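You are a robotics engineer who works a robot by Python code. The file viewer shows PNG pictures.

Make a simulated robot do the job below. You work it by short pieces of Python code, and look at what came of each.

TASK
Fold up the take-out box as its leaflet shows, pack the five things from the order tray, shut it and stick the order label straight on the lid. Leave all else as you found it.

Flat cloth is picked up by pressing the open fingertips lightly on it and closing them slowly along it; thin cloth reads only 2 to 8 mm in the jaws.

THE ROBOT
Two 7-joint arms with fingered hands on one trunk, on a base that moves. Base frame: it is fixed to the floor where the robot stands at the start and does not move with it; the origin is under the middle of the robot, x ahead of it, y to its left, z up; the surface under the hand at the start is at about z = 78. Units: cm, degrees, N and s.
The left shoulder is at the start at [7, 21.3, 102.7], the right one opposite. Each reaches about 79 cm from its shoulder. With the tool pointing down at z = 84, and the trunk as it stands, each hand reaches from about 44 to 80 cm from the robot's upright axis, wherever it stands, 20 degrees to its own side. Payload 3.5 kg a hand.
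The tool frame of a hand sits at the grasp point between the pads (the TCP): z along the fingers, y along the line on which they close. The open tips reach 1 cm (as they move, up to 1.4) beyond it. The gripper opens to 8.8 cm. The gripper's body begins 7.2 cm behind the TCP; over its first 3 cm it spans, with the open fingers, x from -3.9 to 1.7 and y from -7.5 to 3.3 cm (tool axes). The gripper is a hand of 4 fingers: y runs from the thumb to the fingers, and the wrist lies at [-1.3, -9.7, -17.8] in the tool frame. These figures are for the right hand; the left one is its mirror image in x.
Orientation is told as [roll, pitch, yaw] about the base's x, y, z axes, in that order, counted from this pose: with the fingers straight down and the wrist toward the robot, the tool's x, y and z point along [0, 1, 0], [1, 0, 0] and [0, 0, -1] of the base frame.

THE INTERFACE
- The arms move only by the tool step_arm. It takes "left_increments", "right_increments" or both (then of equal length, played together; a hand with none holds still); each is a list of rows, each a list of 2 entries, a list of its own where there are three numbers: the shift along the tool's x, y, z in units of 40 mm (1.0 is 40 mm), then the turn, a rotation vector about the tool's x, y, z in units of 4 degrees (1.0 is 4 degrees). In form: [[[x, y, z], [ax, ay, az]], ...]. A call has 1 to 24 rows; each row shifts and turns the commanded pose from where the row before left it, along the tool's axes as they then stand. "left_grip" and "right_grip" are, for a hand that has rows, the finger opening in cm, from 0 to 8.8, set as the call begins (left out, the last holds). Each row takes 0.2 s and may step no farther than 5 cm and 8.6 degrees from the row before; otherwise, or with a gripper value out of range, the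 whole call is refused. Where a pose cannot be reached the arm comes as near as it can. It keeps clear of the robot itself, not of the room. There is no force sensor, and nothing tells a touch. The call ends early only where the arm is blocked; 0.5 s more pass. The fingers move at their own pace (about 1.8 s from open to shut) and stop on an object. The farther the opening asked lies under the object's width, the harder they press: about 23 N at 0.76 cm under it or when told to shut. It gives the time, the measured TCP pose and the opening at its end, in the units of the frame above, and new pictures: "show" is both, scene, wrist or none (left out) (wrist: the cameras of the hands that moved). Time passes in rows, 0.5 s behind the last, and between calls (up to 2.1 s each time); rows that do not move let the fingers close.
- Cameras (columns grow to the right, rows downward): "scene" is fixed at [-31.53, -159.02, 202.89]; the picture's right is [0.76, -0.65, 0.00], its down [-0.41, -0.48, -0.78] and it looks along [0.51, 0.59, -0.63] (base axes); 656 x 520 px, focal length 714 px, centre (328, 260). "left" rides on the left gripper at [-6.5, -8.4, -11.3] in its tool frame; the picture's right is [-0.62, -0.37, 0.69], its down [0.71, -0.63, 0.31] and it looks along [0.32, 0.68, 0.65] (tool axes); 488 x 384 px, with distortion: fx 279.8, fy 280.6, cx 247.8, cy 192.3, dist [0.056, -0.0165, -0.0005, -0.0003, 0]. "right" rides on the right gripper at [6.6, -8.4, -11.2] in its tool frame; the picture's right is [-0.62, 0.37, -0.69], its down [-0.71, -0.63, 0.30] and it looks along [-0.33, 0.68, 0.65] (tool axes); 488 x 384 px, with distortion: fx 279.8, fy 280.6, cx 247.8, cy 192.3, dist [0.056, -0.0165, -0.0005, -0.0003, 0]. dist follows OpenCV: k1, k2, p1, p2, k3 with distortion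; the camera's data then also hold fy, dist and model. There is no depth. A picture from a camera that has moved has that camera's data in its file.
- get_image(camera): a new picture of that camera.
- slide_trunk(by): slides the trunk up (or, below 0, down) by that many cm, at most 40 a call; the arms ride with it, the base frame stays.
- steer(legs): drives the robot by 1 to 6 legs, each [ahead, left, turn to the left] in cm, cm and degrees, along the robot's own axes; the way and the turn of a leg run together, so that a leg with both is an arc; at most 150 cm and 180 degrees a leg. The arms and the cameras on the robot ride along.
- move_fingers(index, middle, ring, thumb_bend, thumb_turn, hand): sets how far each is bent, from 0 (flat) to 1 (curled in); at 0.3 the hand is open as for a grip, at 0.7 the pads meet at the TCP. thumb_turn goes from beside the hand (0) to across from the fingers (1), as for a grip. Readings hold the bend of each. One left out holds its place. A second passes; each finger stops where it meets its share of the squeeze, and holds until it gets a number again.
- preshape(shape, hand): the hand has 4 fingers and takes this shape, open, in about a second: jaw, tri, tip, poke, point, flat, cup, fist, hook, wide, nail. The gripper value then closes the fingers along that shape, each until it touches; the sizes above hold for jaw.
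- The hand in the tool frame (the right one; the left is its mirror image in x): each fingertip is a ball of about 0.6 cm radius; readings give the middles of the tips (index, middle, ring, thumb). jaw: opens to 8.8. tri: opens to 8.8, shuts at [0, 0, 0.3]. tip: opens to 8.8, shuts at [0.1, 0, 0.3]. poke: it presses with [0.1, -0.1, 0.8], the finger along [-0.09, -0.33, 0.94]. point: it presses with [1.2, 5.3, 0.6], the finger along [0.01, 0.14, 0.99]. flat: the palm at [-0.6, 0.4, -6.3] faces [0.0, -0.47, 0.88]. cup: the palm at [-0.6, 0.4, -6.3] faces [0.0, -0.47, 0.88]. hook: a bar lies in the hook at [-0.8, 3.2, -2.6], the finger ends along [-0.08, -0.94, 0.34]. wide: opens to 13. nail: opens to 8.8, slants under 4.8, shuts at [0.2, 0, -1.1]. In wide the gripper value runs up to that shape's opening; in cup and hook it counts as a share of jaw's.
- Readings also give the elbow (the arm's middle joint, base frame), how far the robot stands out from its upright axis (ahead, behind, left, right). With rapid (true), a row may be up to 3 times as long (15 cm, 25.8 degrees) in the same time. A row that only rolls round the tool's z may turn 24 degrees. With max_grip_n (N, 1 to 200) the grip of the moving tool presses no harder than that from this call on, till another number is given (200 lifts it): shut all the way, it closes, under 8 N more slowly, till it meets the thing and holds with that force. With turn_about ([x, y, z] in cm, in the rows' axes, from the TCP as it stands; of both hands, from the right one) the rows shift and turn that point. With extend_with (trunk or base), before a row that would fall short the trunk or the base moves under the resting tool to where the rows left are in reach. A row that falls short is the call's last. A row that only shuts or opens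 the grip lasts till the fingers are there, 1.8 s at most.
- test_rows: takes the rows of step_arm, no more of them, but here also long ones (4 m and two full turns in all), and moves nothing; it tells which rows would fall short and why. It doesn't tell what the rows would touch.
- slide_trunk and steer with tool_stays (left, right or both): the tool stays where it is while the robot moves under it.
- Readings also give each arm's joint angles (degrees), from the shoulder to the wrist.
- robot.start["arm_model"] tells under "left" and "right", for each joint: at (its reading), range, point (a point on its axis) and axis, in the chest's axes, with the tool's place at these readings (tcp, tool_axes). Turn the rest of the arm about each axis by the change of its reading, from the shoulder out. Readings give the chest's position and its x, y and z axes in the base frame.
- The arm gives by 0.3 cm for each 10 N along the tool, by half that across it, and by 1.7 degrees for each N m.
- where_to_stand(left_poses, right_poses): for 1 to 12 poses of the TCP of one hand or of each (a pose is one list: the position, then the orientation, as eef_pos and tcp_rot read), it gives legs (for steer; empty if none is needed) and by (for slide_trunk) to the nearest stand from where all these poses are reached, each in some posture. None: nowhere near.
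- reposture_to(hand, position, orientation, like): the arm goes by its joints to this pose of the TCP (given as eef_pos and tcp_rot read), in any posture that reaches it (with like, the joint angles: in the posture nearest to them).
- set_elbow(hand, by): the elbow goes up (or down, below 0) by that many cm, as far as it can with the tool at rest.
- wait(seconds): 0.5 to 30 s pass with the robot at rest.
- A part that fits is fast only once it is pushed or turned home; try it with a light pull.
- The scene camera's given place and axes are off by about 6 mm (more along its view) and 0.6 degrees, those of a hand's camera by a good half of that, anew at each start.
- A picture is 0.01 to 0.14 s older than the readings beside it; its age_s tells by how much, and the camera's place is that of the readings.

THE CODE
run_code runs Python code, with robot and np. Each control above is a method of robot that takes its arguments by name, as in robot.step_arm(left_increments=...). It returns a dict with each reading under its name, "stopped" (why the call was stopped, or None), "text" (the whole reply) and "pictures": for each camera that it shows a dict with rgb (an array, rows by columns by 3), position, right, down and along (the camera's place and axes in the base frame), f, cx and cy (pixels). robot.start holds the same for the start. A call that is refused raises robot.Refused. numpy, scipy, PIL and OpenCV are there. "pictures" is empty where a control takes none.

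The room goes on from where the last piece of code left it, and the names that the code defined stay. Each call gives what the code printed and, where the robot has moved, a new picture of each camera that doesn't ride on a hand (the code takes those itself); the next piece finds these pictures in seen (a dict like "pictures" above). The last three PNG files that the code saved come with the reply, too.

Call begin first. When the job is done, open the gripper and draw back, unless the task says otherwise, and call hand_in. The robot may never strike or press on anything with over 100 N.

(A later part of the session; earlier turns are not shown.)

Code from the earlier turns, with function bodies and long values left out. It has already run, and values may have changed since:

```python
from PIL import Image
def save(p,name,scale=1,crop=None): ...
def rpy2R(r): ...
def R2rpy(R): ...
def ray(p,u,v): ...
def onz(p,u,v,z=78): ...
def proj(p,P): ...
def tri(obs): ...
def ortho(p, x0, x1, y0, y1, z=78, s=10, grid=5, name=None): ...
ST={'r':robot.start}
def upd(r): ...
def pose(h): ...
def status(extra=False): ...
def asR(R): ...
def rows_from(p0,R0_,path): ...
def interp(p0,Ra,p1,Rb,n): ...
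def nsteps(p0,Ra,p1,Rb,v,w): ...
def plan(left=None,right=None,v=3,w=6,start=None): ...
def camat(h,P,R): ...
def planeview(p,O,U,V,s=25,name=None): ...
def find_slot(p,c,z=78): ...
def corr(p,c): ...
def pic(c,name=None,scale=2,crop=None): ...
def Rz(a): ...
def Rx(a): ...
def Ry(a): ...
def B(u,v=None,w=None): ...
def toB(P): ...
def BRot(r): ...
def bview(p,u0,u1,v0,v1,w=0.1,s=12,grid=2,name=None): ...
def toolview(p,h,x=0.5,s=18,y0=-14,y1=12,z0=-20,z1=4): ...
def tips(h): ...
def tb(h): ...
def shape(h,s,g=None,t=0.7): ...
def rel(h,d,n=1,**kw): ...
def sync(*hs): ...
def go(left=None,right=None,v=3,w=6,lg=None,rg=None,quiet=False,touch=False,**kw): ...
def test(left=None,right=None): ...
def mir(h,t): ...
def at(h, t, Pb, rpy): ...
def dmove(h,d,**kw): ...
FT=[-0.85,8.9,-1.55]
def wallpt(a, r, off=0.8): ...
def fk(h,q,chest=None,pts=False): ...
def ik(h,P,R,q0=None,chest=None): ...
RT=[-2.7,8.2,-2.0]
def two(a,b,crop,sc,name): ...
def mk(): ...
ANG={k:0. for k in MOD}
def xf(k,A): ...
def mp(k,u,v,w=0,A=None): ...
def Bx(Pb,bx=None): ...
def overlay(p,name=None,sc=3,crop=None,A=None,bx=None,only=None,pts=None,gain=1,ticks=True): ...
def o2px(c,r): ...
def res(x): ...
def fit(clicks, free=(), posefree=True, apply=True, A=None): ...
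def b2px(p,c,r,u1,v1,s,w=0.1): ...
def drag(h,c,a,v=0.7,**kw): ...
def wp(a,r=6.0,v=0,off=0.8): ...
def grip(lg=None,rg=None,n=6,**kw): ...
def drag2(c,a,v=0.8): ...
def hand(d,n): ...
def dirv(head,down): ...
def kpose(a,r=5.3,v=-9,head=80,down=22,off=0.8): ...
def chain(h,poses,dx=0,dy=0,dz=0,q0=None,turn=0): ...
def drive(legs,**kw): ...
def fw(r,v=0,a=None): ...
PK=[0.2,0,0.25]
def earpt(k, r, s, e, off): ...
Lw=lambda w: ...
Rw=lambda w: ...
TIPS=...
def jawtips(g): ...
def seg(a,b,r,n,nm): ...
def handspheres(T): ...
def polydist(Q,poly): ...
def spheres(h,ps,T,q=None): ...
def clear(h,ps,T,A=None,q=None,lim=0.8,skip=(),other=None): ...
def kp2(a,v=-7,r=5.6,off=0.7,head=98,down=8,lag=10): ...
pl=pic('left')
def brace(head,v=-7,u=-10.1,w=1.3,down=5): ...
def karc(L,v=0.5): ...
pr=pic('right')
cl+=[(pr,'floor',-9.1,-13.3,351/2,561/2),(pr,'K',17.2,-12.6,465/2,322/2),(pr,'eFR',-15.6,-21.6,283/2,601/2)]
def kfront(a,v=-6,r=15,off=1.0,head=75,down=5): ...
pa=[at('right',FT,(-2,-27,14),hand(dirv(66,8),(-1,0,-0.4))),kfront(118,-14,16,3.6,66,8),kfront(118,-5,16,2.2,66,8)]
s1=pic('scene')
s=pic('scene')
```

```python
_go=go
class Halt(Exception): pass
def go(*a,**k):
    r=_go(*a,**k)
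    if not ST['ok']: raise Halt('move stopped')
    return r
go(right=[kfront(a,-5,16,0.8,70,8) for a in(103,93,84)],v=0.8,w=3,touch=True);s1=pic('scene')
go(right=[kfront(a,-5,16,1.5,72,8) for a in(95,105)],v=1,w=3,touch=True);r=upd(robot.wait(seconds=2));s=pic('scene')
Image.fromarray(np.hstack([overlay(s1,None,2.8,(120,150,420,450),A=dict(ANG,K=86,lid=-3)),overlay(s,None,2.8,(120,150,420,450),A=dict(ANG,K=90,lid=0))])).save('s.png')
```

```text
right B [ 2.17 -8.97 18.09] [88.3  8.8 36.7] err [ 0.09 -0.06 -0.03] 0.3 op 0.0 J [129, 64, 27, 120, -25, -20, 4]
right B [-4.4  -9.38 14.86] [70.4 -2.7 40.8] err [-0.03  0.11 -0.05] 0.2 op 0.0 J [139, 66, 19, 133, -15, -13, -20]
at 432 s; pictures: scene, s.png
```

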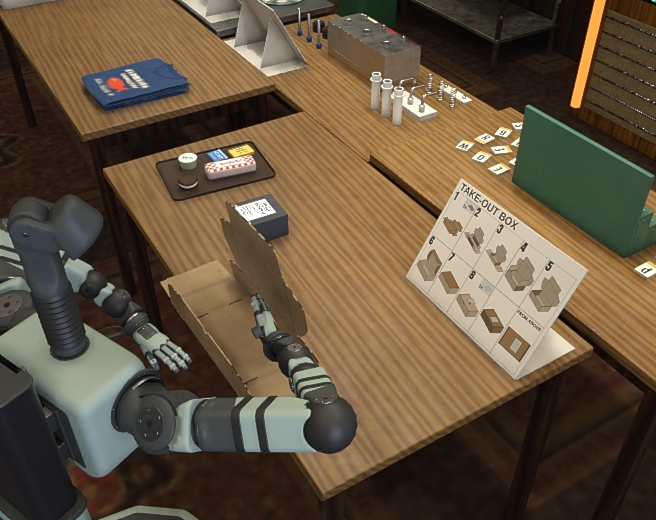

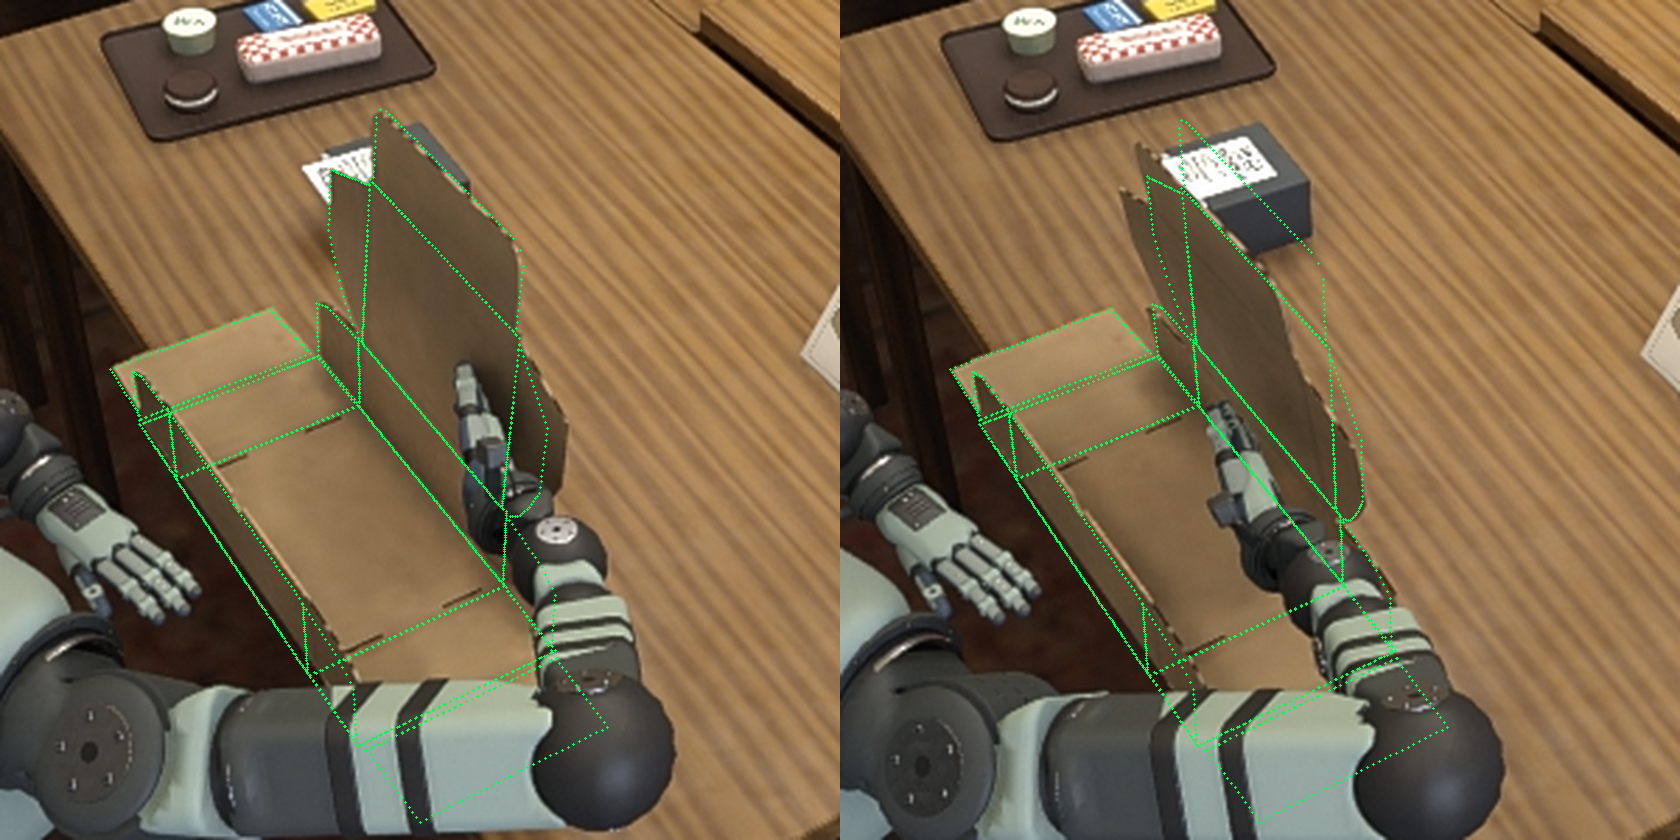

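```python
go(right=[kfront(a,-5,16,0.8,68,8) for a in(98,88,78,68)],v=0.8,w=3,touch=True);s1=pic('scene')
go(right=[kfront(a,-5,16,1.5,72,8) for a in(80,92,105)],v=0.8,w=3,touch=True);r=upd(robot.wait(seconds=2));s=pic('scene')
Image.fromarray(np.hstack([overlay(s1,None,2.8,(120,150,420,450),A=dict(ANG,K=72,lid=-6)),overlay(s,None,2.8,(120,150,420,450),A=dict(ANG,K=90,lid=0))])).save('s.png')
```

```text
right B [ 6.98 -8.68 19.07] [103.   18.3  35.6] err [-0.   -0.03  0.09] 0.5 op 0.0 J [118, 61, 33, 111, -34, -20, 23]
right B [-4.36 -9.35 15.04] [70.6 -2.6 40.8] err [0.02 0.13 0.13] 0.3 op 0.0 J [140, 65, 17, 133, -17, -13, -20]
at 441 s; pictures: scene, s.png
```

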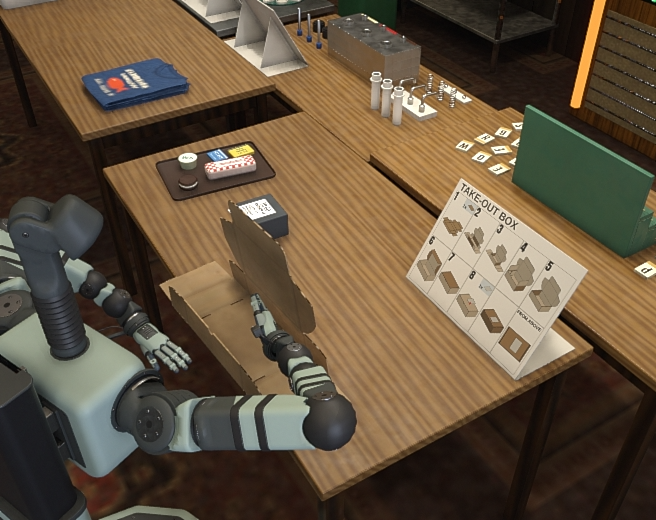

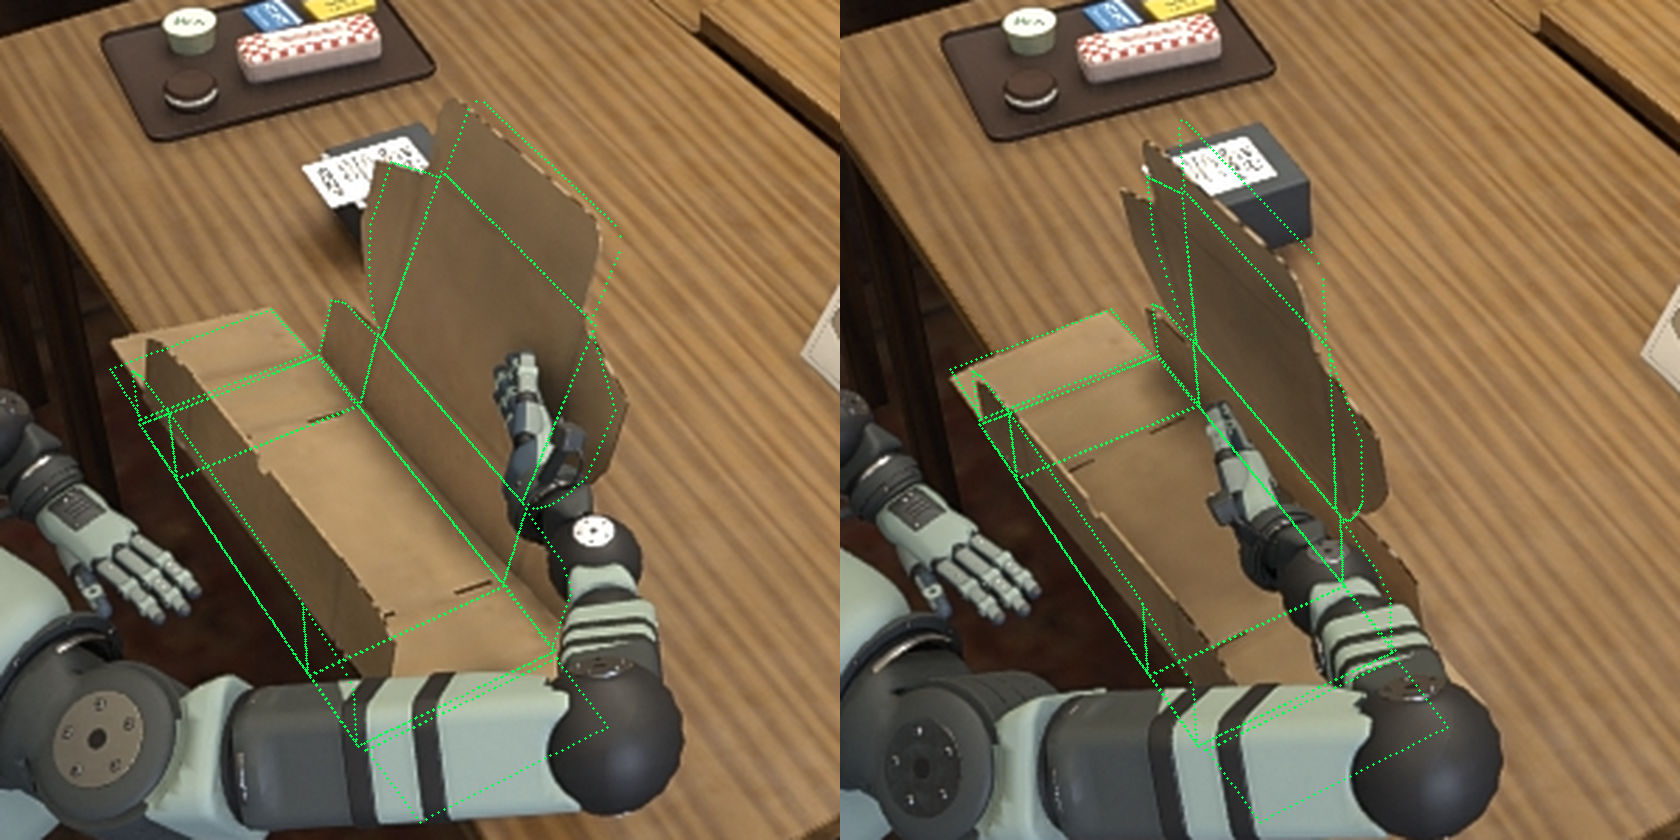

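```python
go(right=[at('right',FT,(0,-12,17),hand(dirv(72,8),(-1,0,-0.3))),at('right',FT,(0,-26,20),hand(dirv(60,15),(-0.6,0,-0.8))),(B(-2,-36,18),BRot([0,-5,30]))],v=2.5)
go(left=[at('left',RT,(-15,8,13),hand(dirv(-80,18),(0,0,-1))),(B(-14,24,19),BRot([0,-5,-40]))],v=2.5)
def driveto(x,y,hd,**kw):
    X,Y,H=ST['r']['robot x, y, heading'];d=Rz(H).T@np.array([x-X,y-Y,0])
    return drive([[float(d[0]),float(d[1]),0],[0,0,float(hd-H)]] if abs(hd-H)>0.5 else [[float(d[0]),float(d[1]),0]],**kw)
drive([[-6,0,0]])
driveto(-18.5,-46.5,-7)
status()
```

```text
STOPPED None ['right hand out of reach, approached as far as the arm can: row 16 (row 16: joint 4, 5 at its end (1 is at the shoulder); short by 0.9 cm and 5.0 degrees)']
right B [ -4.27 -33.6   17.71] [15.8 -7.8 37.7] err [-2.27  2.4  -0.29] 18.5 op 0.0 J [135, 108, 102, 144, 85, -30, -52]
Traceback (most recent call last):
  File "code66", line 2, in <module>
    go(right=[at('right',FT,(0,-12,17),hand(dirv(72,8),(-1,0,-0.3))),at('right',FT,(0,-26,20),hand(dirv(60,15),(-0.6,0,-0.8))),(B(-2,-36,18),BRot([0,-5,30]))],v=2.5)
    ~~^^^^^^^^^^^^^^^^^^^^^^^^^^^^^^^^^^^^^^^^^^^^^^^^^^^^^^^^^^^^^^^^^^^^^^^^^^^^^^^^^^^^^^^^^^^^^^^^^^^^^^^^^^^^^^^^^^^^^^^^^^^^^^^^^^^^^^^^^^^^^^^^^^^^^^^^^^^^^^^
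  File "code64", line 6, in go
    if not ST['ok']: raise Halt('move stopped')
                     ^^^^^^^^^^^^^^^^^^^^^^^^^^
Halt: move stopped
at 445 s; pictures: scene
```

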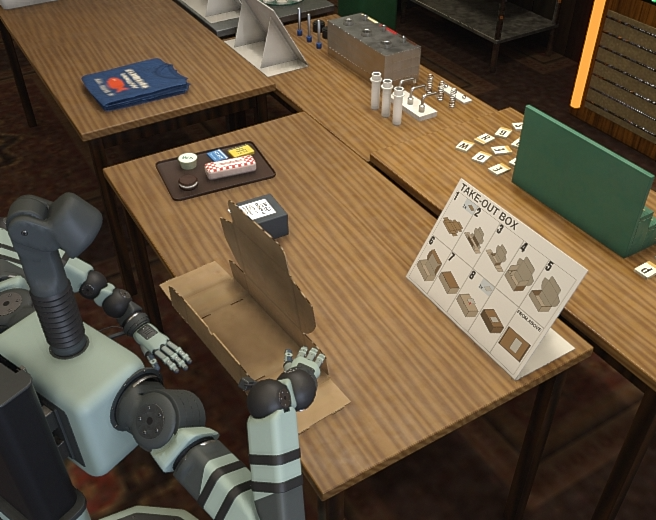

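```python
go(left=[at('left',RT,(-15,8,13),hand(dirv(-80,18),(0,0,-1))),(B(-14,24,19),BRot([0,-5,-40]))],v=2.5)
def driveto(x,y,hd,**kw):
    X,Y,H=ST['r']['robot x, y, heading'];d=Rz(H).T@np.array([x-X,y-Y,0])
    return drive([[float(d[0]),float(d[1]),0],[0,0,float(hd-H)]] if abs(hd-H)>0.5 else [[float(d[0]),float(d[1]),0]],**kw)
drive([[-6,0,0]])
driveto(-18.5,-46.5,-7)
status()
test(right=(B(-8,-20,18),BRot([0,5,15])),left=(B(-8,20,18),BRot([0,5,-15])))
```

```text
left B [-14.05  23.94  18.99] [ -0.2  -5.1 -40. ] err [-0.05 -0.06 -0.01] 0.2 op 8.04 J [149, 72, 56, 112, 60, -38, -97]
[-19.78, -63.94, 13.8] None
[-18.14, -46.55, -6.1] None
l [26.31, -24.95, 97.3] [0.0, -4.9, -68.6] op 8.04 J [148.7, 71.9, 56.1, 111.5, 60.4, -37.7, -97.1] el [0.7, 0.02, 112.08]
r [7.44, -80.14, 96.06] [15.8, -7.7, 9.0] op 0.0 J [135.3, 108.3, 102.4, 144.0, 84.7, -30.2, -51.8] el [-22.01, -96.65, 98.61]
t 452.5 base [-18.14, -46.55, -6.1] chest [-18.37, -46.57, 103.11] stopped None
every row is in reach
at 453 s; pictures: scene
```

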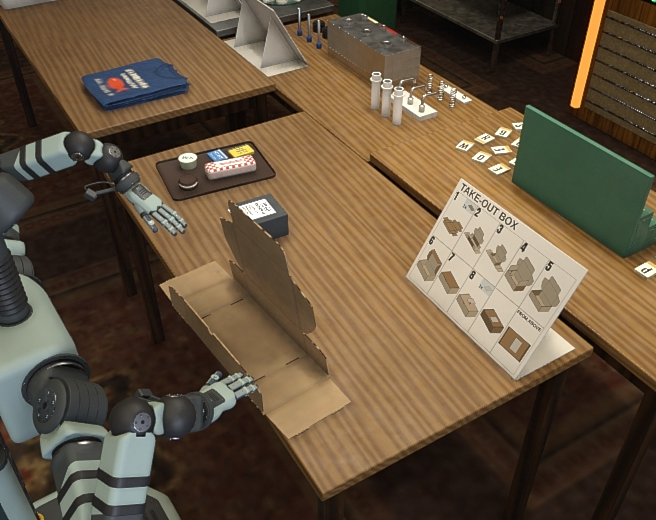

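```python
go(right=(B(-9,-18,16),BRot([0,5,15])),left=(B(-9,18,16),BRot([0,5,-15])))
shape('left','wide',12.0,0);shape('right','poke',None,0.5)
ANG.update(K=96,lid=0,DR=0,eKR=0)
s=pic('scene');pl=pic('left');pr=pic('right')
overlay(pl,'l.png',2);overlay(pr,'r.png',2);overlay(s,'s.png',4,(140,190,400,450));
```

```text
STOPPED None ['right hand out of reach, approached as far as the arm can: row 1 (row 1: joint 4, 5 at its end (1 is at the shoulder); short by 1.7 cm and 2.0 degrees)']
left B [-8.81 25.65 18.82] [ -0.7  -3.6 -54.6] err [0.19 7.65 2.82] 40.5 op 8.04 J [149, 72, 57, 115, 60, -33, -88]
right B [-18.99 -30.52  17.8 ] [15.5 -7.3 17.5] err [ -9.99 -12.52   1.8 ] 20.0 op 0.0 J [135, 107, 102, 144, 85, -30, -51]
Traceback (most recent call last):
  File "code68", line 2, in <module>
    go(right=(B(-9,-18,16),BRot([0,5,15])),left=(B(-9,18,16),BRot([0,5,-15])))
    ~~^^^^^^^^^^^^^^^^^^^^^^^^^^^^^^^^^^^^^^^^^^^^^^^^^^^^^^^^^^^^^^^^^^^^^^^^
  File "code64", line 6, in go
    if not ST['ok']: raise Halt('move stopped')
                     ^^^^^^^^^^^^^^^^^^^^^^^^^^
Halt: move stopped
at 453 s; pictures: scene
```

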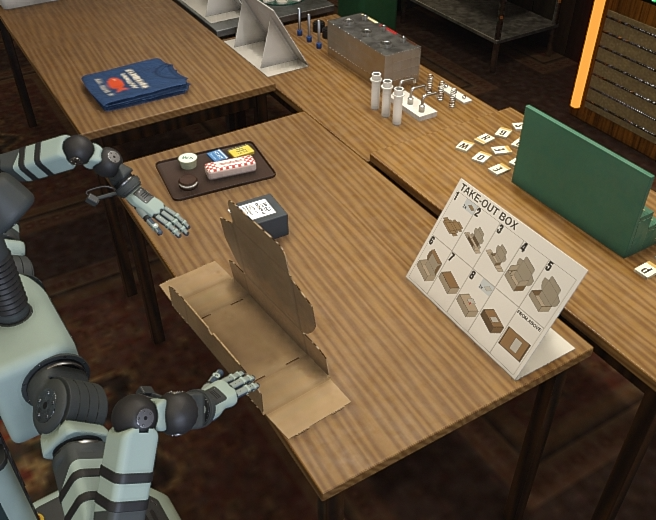

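```python
dmove('right',[10,-3,0],v=2)
go(right=(B(-7,-26,17),BRot([0,0,15])))
go(right=(B(-8,-18,16),BRot([0,5,15])),left=(B(-8,18,16),BRot([0,5,-15])))
shape('left','wide',12.0,0);shape('right','poke',None,0.5)
ANG.update(K=96,lid=0,DR=0,eKR=0)
s=pic('scene');pl=pic('left');pr=pic('right')
overlay(pl,'l.png',2);overlay(pr,'r.png',2);overlay(s,'s.png',4,(140,190,400,450));
```

```text
right B [ -8.92 -33.39  17.7 ] [15.4 -7.4 17.4] err [ 0.07  0.13 -0.1 ] 0.2 op 0.0 J [122, 95, 93, 122, 74, -18, -64]
right B [ -6.88 -25.84  16.98] [ 0.  -0.2 14.8] err [ 0.12  0.16 -0.02] 0.3 op 0.0 J [130, 70, 87, 130, 83, -5, -40]
left B [-7.83 17.96 16.  ] [ -0.2   4.6 -14.7] err [ 0.17 -0.04  0.  ] 0.5 op 8.04 J [146, 48, 60, 129, 63, -8, -26]
right B [ -8.25 -17.87  16.27] [ 0.1  4.7 15.2] err [-0.25  0.13  0.27] 0.3 op 0.0 J [140, 52, 73, 133, 74, -7, -21]
at 461 s; pictures: scene, l.png, r.png, s.png
```

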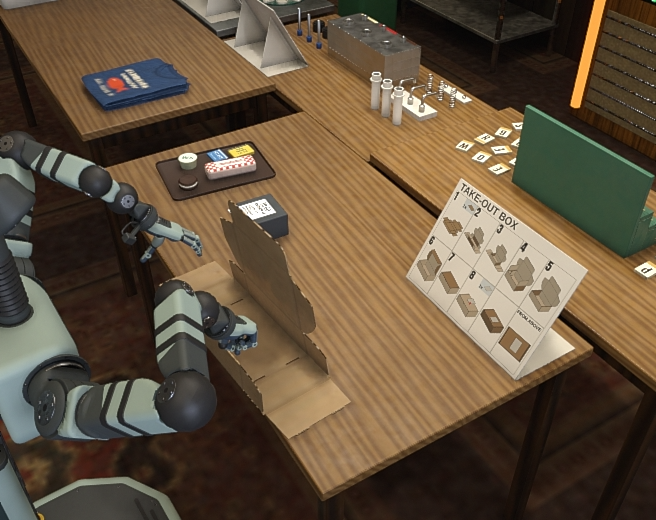

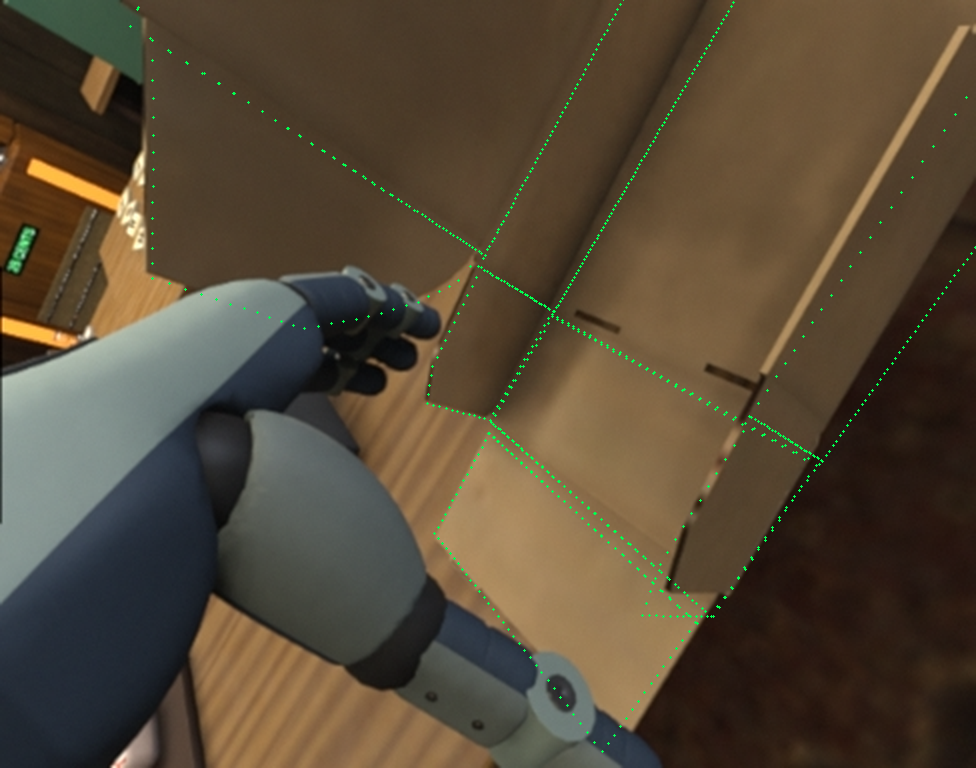

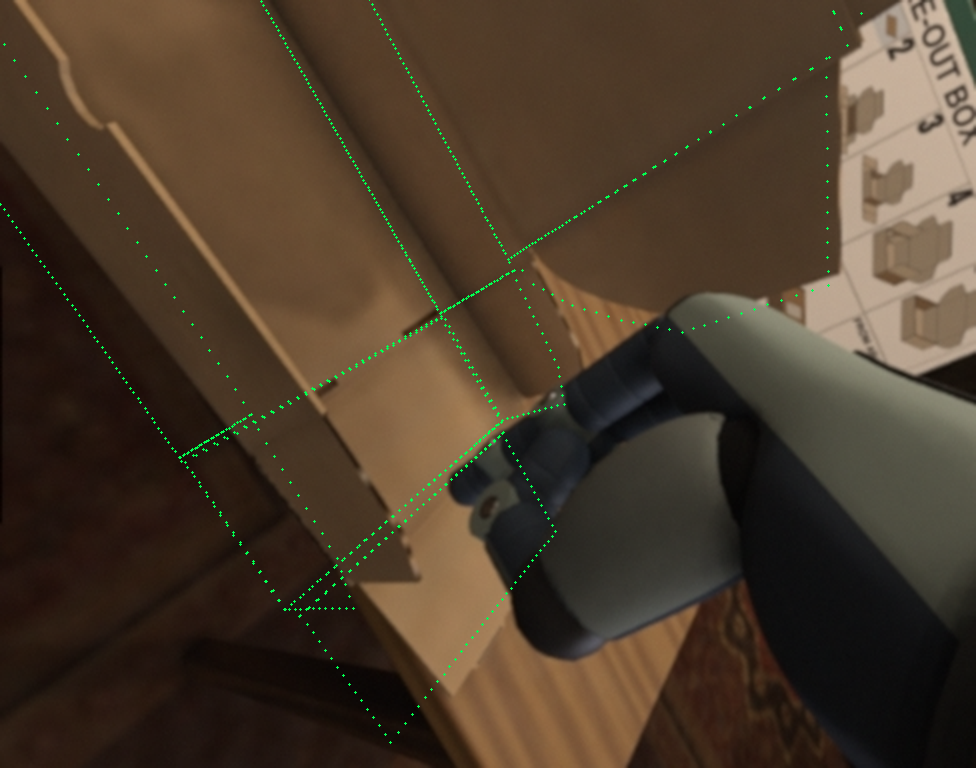

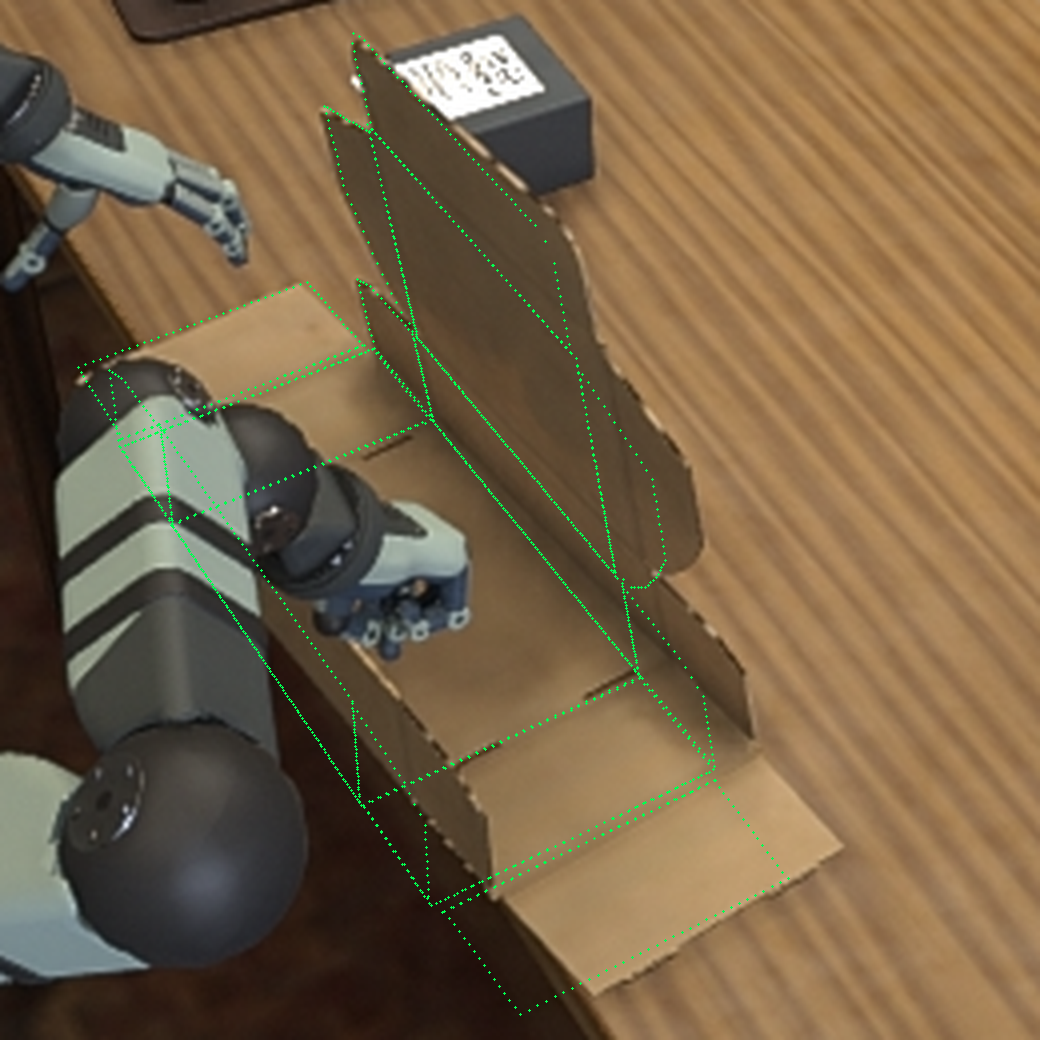

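```python
def C(p,k,u,v,x,y,sc=2,o=(0,0)): return (p,k,u,v,o[0]+x/sc,o[1]+y/sc)
o=(140,190)
cl=[C(s,'floor',4.8,12.72,387,448,4,o),C(s,'floor',4.8,-12.72,609,686,4,o),C(s,'floor',-8.35,-30.5,594,995,4,o),C(s,'floor',8.35,-30.5,843,846,4,o),C(s,'floor',8.35,30.5,303,282,4,o),
C(pl,'floor',4.8,12.72,598,321),C(pr,'floor',4.8,-12.72,422,324),C(pr,'floor',-8.35,-30.5,452,693),C(pl,'F',-17.3,13.1,765,375),C(pr,'F',-17.3,-13.1,323,413),C(pl,'K',17.2,12.6,477,256),C(pr,'K',17.2,-12.6,532,254),C(pl,'DL',25,19.6,147,272),C(pr,'DR',25,-19.6,839,273)]
fit(cl,['K','F','lid'])
def lidpt(a,r,v,off):
    t=np.radians(a);return np.array([9.1+r*np.cos(t)-off*np.sin(t),v,r*np.sin(t)+off*np.cos(t)])
H=(B(-0.5,4,-0.3),BRot([0,0,-75]))
Op=[0,-55,20]
print(clear('left',H,'wide',skip=('floor','table')))
for a in(100,90,65): print(clear('right',at('right',PK,lidpt(a,13,-8,0.7),Op),'poke',dict(K=a,lid=0),other=spheres('left',H,'wide'),lim=1.5))
```

```text
{'c': array([ 32.64, -53.58]), 'a': np.float64(-3.955992836651011)} {'K': np.float64(94.4), 'F': np.float64(89.9), 'lid': np.float64(-30.5)} res [ -0.1  -0.3   0.4  -0.6   0.3   0.2   0.5   0.2  -1.4   0.7  -0.5   0.1  -0.1  -1.5  -0.3   0.7  -0.4  -0.1  -0.1   0.9  -1.5  -2.5   1.6  -3.1
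  69.2  14.6 -62.3   4.2]

lid/f2:-0.6 lid/f1:-0.5 lid/f0:-0 lid/tip0:0 DR/f2:0.7
lid/tip0:0 lid/f2:0.1 lid/f0:0.2 lid/f1:0.2 DR/f2:1
lid/tip0:0 lid/f0:0.7
at 461 s; pictures: none, as the robot has not moved
```

```python
cl[-2:]=[C(pl,'DL',31.4,19.6,147,272),C(pr,'DR',31.4,-19.6,839,273)];ANG['lid']=0
fit(cl,['K','F','lid'])
H=(B(-0.5,4,0),BRot([0,0,-75]))
go(left=[(B(-1.5,8,13),H[1]),(B(-0.5,4,8),H[1]),(B(-0.5,4,0.5),H[1])],v=2)
go(left=(B(-0.5,4,-1.0),H[1]),v=0.3,touch=True);print(tb('left'))
Op=[0,-62,20]
pa=[at('right',PK,(0,-12,14),Op),at('right',PK,lidpt(98,13,-8,2.2),Op)];arc=[at('right',PK,lidpt(a,13,-8,0.6),Op) for a in(95,85,75,62)]
if test(right=pa+arc):
    go(right=pa,v=2);go(right=arc,v=0.7,touch=True);s1=pic('scene');r=upd(robot.wait(seconds=1))
    go(right=arc[::-1][1:]+pa[::-1],v=0.8);r=upd(robot.wait(seconds=2));s=pic('scene')
    Image.fromarray(np.hstack([overlay(s1,None,2.8,(120,150,420,450),A=dict(ANG,K=68,lid=-12)),overlay(s,None,2.8,(120,150,420,450),A=dict(ANG,K=88,lid=-3))])).save('s.png')
```

```text
{'c': array([ 32.65, -53.59]), 'a': np.float64(-4.044125840498938)} {'K': np.float64(97.3), 'F': np.float64(89.8), 'lid': np.float64(-0.4)} res [ 0.1 -0.3  0.4 -0.5  0.2  0.3  0.5  0.3 -1.2  0.6 -0.6 -0.1 -0.  -1.3 -0.4  1.  -0.6 -0.2 -0.3  1.1  0.9 -1.8 -0.2 -1.5  5.2  0.2  0.1 -2.5]
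left B [-0.51  4.28  0.2 ] [  0.    0.  -74.9] err [-0.01  0.28 -0.3 ] 0.1 op 12.12 J [110, 26, 57, 96, 26, -15, -85]
left B [-0.42  3.81 -0.26] [  0.4  -0.9 -74.9] err [ 0.08 -0.19  0.74] 1.0 op 12.16 J [108, 26, 56, 95, 24, -14, -86]
[[ 0.82 -2.61  0.64]
 [ 2.15 -2.44  0.63]
 [ 3.47 -1.94  0.9 ]
 [-2.22 10.36  0.54]]
every row is in reach
right B [ 4.91 -8.16 12.87] [ -0.  -62.1  20.3] err [-0.07  0.1   0.19] 0.4 op 0.0 J [79, 50, 65, 120, -56, 35, -125]
right B [14.33 -8.14 12.05] [ -0.  -62.2  19.8] err [-0.21  0.13  0.17] 0.3 op 0.0 J [83, 41, 67, 96, -43, 30, -105]
right B [ -0.32 -12.1   14.14] [ -0.  -62.1  19.6] err [-0.18  0.17  0.02] 0.4 op 0.0 J [81, 62, 61, 133, -58, 32, -131]
at 482 s; pictures: scene, s.png
```

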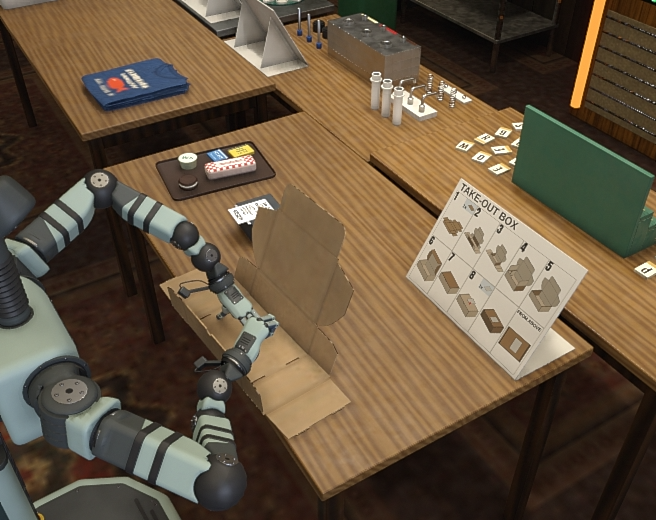

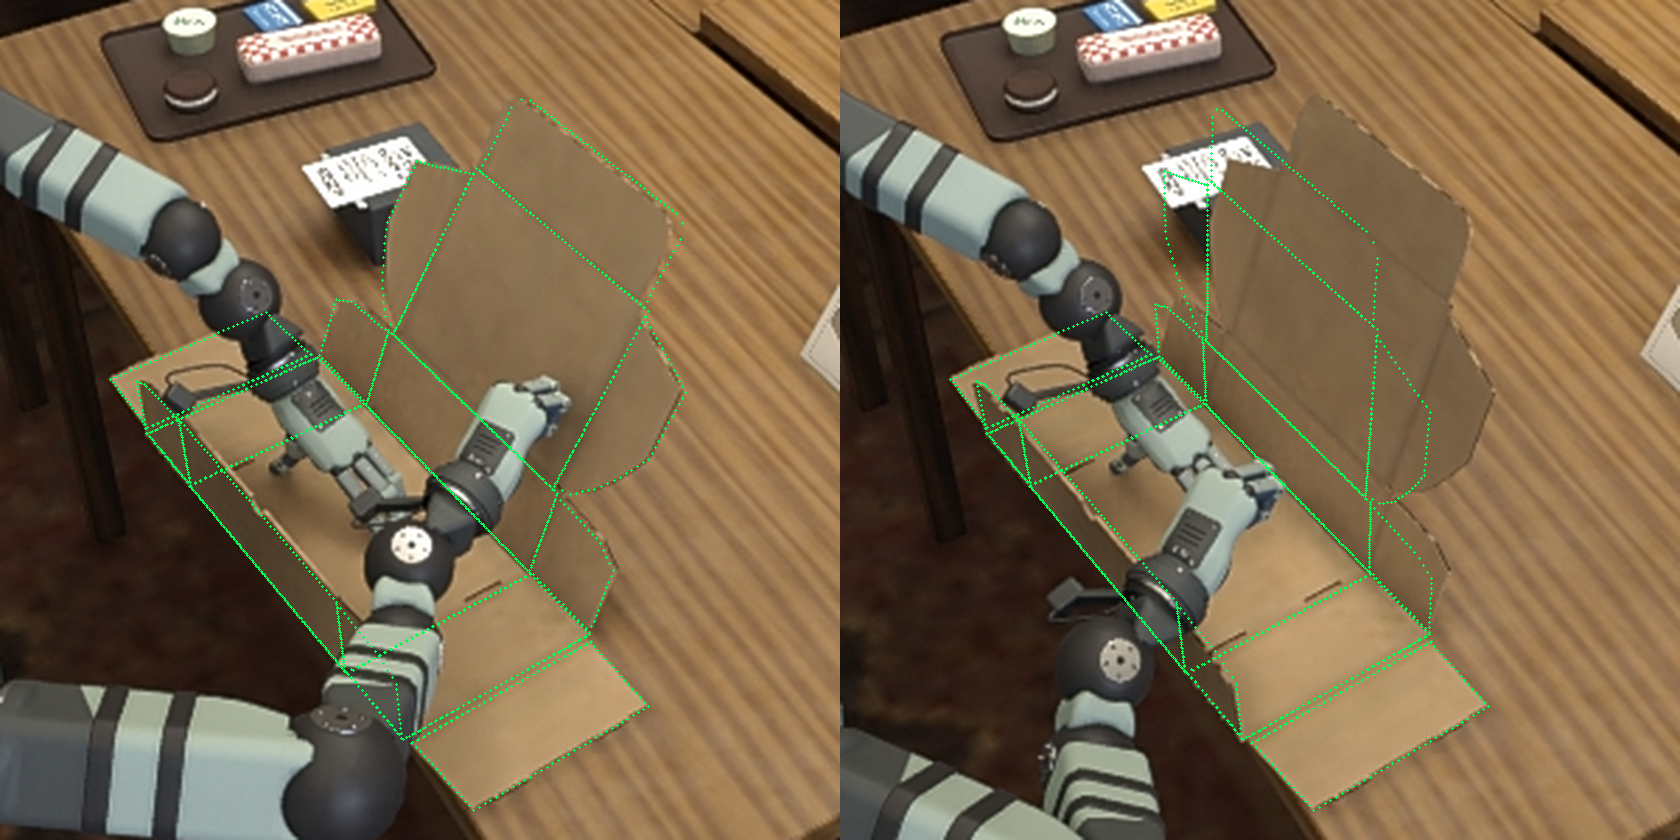

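```python
ANG.update(K=75,lid=-5,F=88)
go(right=at('right',PK,(-4,-24,16),[0,-20,40]))
def idx(h):
    r=upd(robot.move_fingers(index=0.03,middle=1,ring=1,thumb_bend=1,thumb_turn=0.9,hand=h));r=upd(robot.wait(seconds=0.8));return r
r=idx('right');print(r['right_fingertips'])
TIPS['idx']=[list(t) for t in r['right_fingertips']];IT=TIPS['idx'][0]
def earpose(h,k,e,r,s,off,head,down):
    sg=1 if h=='right' else -1
    return at(h,IT,earpt(k,r,s,e,-off),hand(dirv(sg*head,down),(0,0,-1)))
LF_=[(-4,2.2,6.6,2.2,45,35),(0,2.0,6.6,0.8,45,35),(15,2.0,6.6,0.7,50,35),(30,2.2,6.6,0.7,56,36),(45,2.6,6.5,0.7,63,37),(60,3,6.4,0.7,70,38),(75,3.4,6.3,0.7,77,39),(90,3.8,6.2,0.7,84,40),(105,4,6.2,0.7,90,42),(120,4,6.2,0.7,95,44),(132,4,6.2,0.7,98,45),(143,4,6.2,0.7,100,46)]
arc=[earpose('right','eFR',*x) for x in LF_]
OL=spheres('left',pose('left'),'wide')
for x,p_ in zip(LF_,arc): print(x[0],clear('right',p_,'idx',dict(eFR=max(0,x[0])),other=OL))
pre=[at('right',IT,(-13,-22,12),hand(dirv(45,35),(0,0,-1)))]
test(right=pre+arc)
```

```text
right B [ -3.83 -24.06  16.1 ] [ -0.3 -20.   39.9] err [ 0.11  0.15 -0.13] 0.3 op 0.0 J [126, 81, 71, 117, 44, -14, -84]
[[0.55, 2.54, 0.74], [-0.8, -0.63, -4.96], [-2.09, -0.85, -5.16], [1.2, 1.67, -2.41]]
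-4 eFR/f2:-0.1 eFR/f1:0.6 eFR/f0:0.6
0 eFR/f0:-0.9 eFR/f1:-0.8 eFR/tip0:0.1 eFR/f2:0.1
15 eFR/f1:-0.9 eFR/f0:-0.7 eFR/tip0:-0 eFR/f2:0
30 eFR/f1:-0.8 eFR/f0:-0.6 eFR/tip0:-0 eFR/f2:0
45 eFR/f0:-0.7 eFR/f1:-0.7 eFR/tip0:0 eFR/f2:0 eFR/tip3:0.7
60 eFR/f0:-0.7 eFR/f1:-0.5 eFR/tip0:-0 eFR/f2:0.1 eFR/tip3:0.6
75 eFR/f0:-0.7 eFR/f1:-0.3 eFR/tip0:-0 eFR/f2:0.4 eFR/tip3:0.5
90 eFR/f0:-0.7 eFR/f1:-0 eFR/tip0:-0 eFR/tip3:0.4 eFR/f2:0.8
105 eFR/f0:-0.8 eFR/tip0:0 eFR/f1:0.2 eFR/tip3:0.2
120 eFR/f0:-0.8 eFR/tip0:0 eFR/tip3:0 eFR/f1:0.3
132 eFR/f0:-0.7 eFR/tip3:-0.1 eFR/tip0:0 eFR/f1:0.4 eFR/th:0.8
143 eFR/f0:-0.7 eFR/tip3:-0.2 eFR/tip0:-0 eFR/th:0.5 eFR/f1:0.6
every row is in reach
at 487 s; pictures: scene
```

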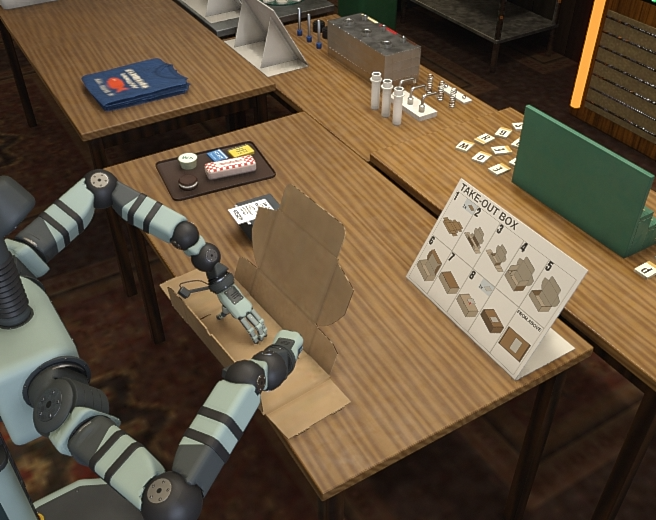

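```python
def idx(h):
    shape(h,'flat',None,0.5)
    for i in range(2): r=upd(robot.move_fingers(index=0.03,middle=1,ring=1,thumb_bend=1,thumb_turn=0.7,hand=h))
    r=upd(robot.wait(seconds=0.5));print(r[h+'_bend'],r[h+'_fingertips']);return r
r=idx('right')
TIPS['idx']=[list(t) for t in r['right_fingertips']];IT=TIPS['idx'][0]
arc=[earpose('right','eFR',*x) for x in LF_]
for x,p_ in zip(LF_,arc): print(x[0],clear('right',p_,'idx',dict(eFR=max(0,x[0])),other=OL))
pre=[at('right',IT,(-13,-22,12),hand(dirv(45,35),(0,0,-1)))]
test(right=pre+arc)
```

```text
[0.0, 0.39, 0.5, 1.0, 0.32] [[0.96, 8.08, -1.97], [-0.94, 3.48, 1.12], [-2.55, 2.61, 0.25], [2.85, 3.18, -3.72]]
-4 
0 eFR/tip0:0.1 eFR/f0:0.4
15 eFR/tip0:-0 eFR/f0:0.3 IR/tip2:-0.2 IR/f2:0.3 IR/f1:0.3 IR/tip1:0.8 table/tip2:0.1 table/f2:0.7 table/f1:0.8
30 eFR/tip0:-0 eFR/f0:0.4 IR/tip2:-0.3 IR/tip1:-0.1 IR/f1:-0.1 IR/f2:0.6 table/tip1:-0.6 table/tip2:0 table/f1:0.3
45 eFR/tip0:0 eFR/f0:0.4 rR/tip1:0.2 rR/f1:0.6 IR/tip1:-0.7 IR/tip2:0.2 IR/f1:0.4 table/tip1:-0.4 table/tip2:0.6 table/f1:0.8
60 eFR/tip0:-0 eFR/f0:0.4 SR/tip1:-0.1 rR/tip1:-0.2 IR/tip1:-0.1 IR/tip2:0.7 table/tip1:0.1
75 eFR/tip0:-0 eFR/f0:0.4 SR/tip1:0.3 rR/tip1:0.8 table/tip1:0.7
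90 eFR/tip0:-0 eFR/f0:0.4
105 eFR/tip0:0 eFR/f0:0.4
120 eFR/tip0:-0 eFR/f0:0.3
132 eFR/tip0:0 eFR/f0:0.3
143 eFR/tip0:-0 eFR/f0:0.2
every row is in reach
at 492 s; pictures: scene
```

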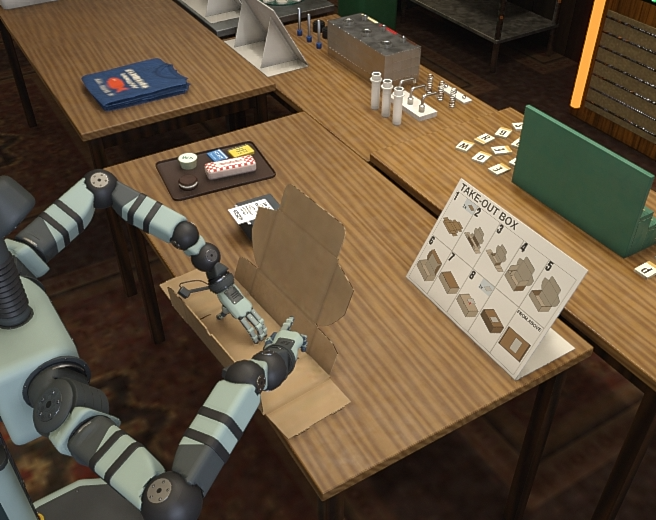

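```python
for i in range(3):
    r=upd(robot.wait(seconds=1.0));print(r['right_bend'],r['right_fingertips'])
print(r['text'][:1500])
```

```text
[0.0, 0.58, 0.7, 1.0, 0.34] [[0.96, 8.08, -1.97], [-0.84, 1.48, 0.8], [-2.35, 0.77, -0.22], [2.76, 3.23, -3.44]]
[0.0, 0.74, 0.78, 1.0, 0.2] [[0.96, 8.08, -1.97], [-0.89, -0.54, 0.05], [-2.13, -0.79, -1.19], [2.89, 3.22, -3.55]]
[0.0, 0.8, 0.85, 1.0, 0.79] [[0.96, 8.08, -1.97], [-0.81, -1.47, -0.85], [-1.87, -1.87, -2.5], [2.41, 2.97, -3.2]]
time_s: 494.5
left_eef_pos: [32.47, -49.82, 78.03]
left_tcp_rot: [0.4, -0.6, -78.9]
left_opening: 12.14
left_shape: wide
left_bend: [0.21, 0.19, 0.17, 0.0, 1.0]
left_fingertips: [[-0.54, 6.32, -0.73], [0.95, 6.54, -0.85], [2.26, 6.59, -1.04], [0.06, -6.61, -0.75]]
left_joint angles: [108.9, 26.0, 56.5, 95.1, 24.7, -14.5, -85.2]
left_elbow: [18.45, -18.24, 109.87]
right_eef_pos: [27.14, -77.35, 94.4]
right_tcp_rot: [-0.3, -20.0, 35.9]
right_opening: 3.9
right_shape: fingers
right_bend: [0.0, 0.8, 0.85, 1.0, 0.79]
right_fingertips: [[0.96, 8.08, -1.97], [-0.81, -1.47, -0.85], [-1.87, -1.87, -2.5], [2.41, 2.97, -3.2]]
right_joint angles: [126.2, 80.9, 71.4, 116.9, 44.4, -13.4, -84.1]
right_elbow: [-10.55, -97.96, 105.72]
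trunk travel left (down, up): [-59.1, 24.9]
robot x, y, heading: [-18.14, -46.55, -6.0]
stands out: [56.2, 26.5, 39.5, 56.8]
chest position: [-18.48, -46.67, 102.5]
chest axes: [[0.9943, -0.1068, -0.0014], [0.1068, 0.9943, 0.0009], [0.0013, -0.0011, 1.0]]
at 495 s; pictures: scene
```

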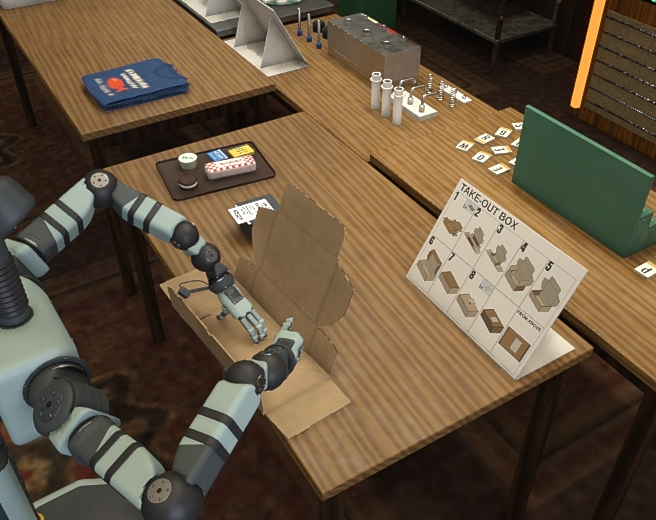

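```python
r=upd(robot.wait(seconds=5.0));print(r['right_bend'],r['right_fingertips'])
def idx(h):
    shape(h,'point',None,0.7)
    r=upd(robot.move_fingers(index=0.02,hand=h));r=upd(robot.wait(seconds=2.5));print(r[h+'_bend'],r[h+'_fingertips']);return r
TIPS['idx']=[list(t) for t in r['right_fingertips']];IT=TIPS['idx'][0]
arc=[earpose('right','eFR',*x) for x in LF_]
for x,p_ in zip(LF_,arc): print(x[0],clear('right',p_,'idx',dict(eFR=max(0,x[0])),other=OL,skip=('tip0','f0')))
```

```text
[0.0, 0.94, 0.99, 1.0, 0.84] [[0.96, 8.08, -1.97], [-0.76, -1.39, -3.89], [-1.99, -1.02, -5.01], [1.65, 2.99, -3.06]]
-4 
0 
15 
30 
45 
60 
75 
90 
105 
120 
132 
143
at 500 s; pictures: scene
```

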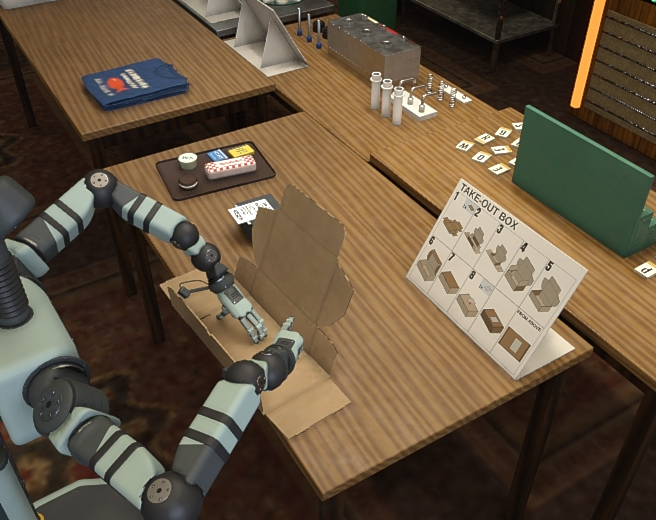

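```python
if test(right=pre+arc):
    go(right=pre+arc[:1],v=2)
    go(right=arc[1:8],v=0.6,w=3,touch=True);print(tb('right')[0])
    s1=pic('scene');pl=pic('left')
    overlay(s1,'s.png',4,(140,190,400,450),A=dict(ANG,eFR=90));overlay(pl,'l.png',1.6,A=dict(ANG,eFR=90));
```

```text
every row is in reach
right B [-16.9  -25.9    0.67] [ 0.2  2.  45.2] err [0.01 0.07 0.26] 0.3 op 3.78 J [123, 92, 60, 134, 58, -4, -94]
right B [ -3.04 -21.98   2.99] [-0.3  6.9 84.1] err [-0.09  0.13 -0.05] 0.4 op 3.68 J [114, 49, 60, 90, 53, -36, -127]
[ -2.97 -13.81   3.83]
at 511 s; pictures: scene, s.png, l.png
```

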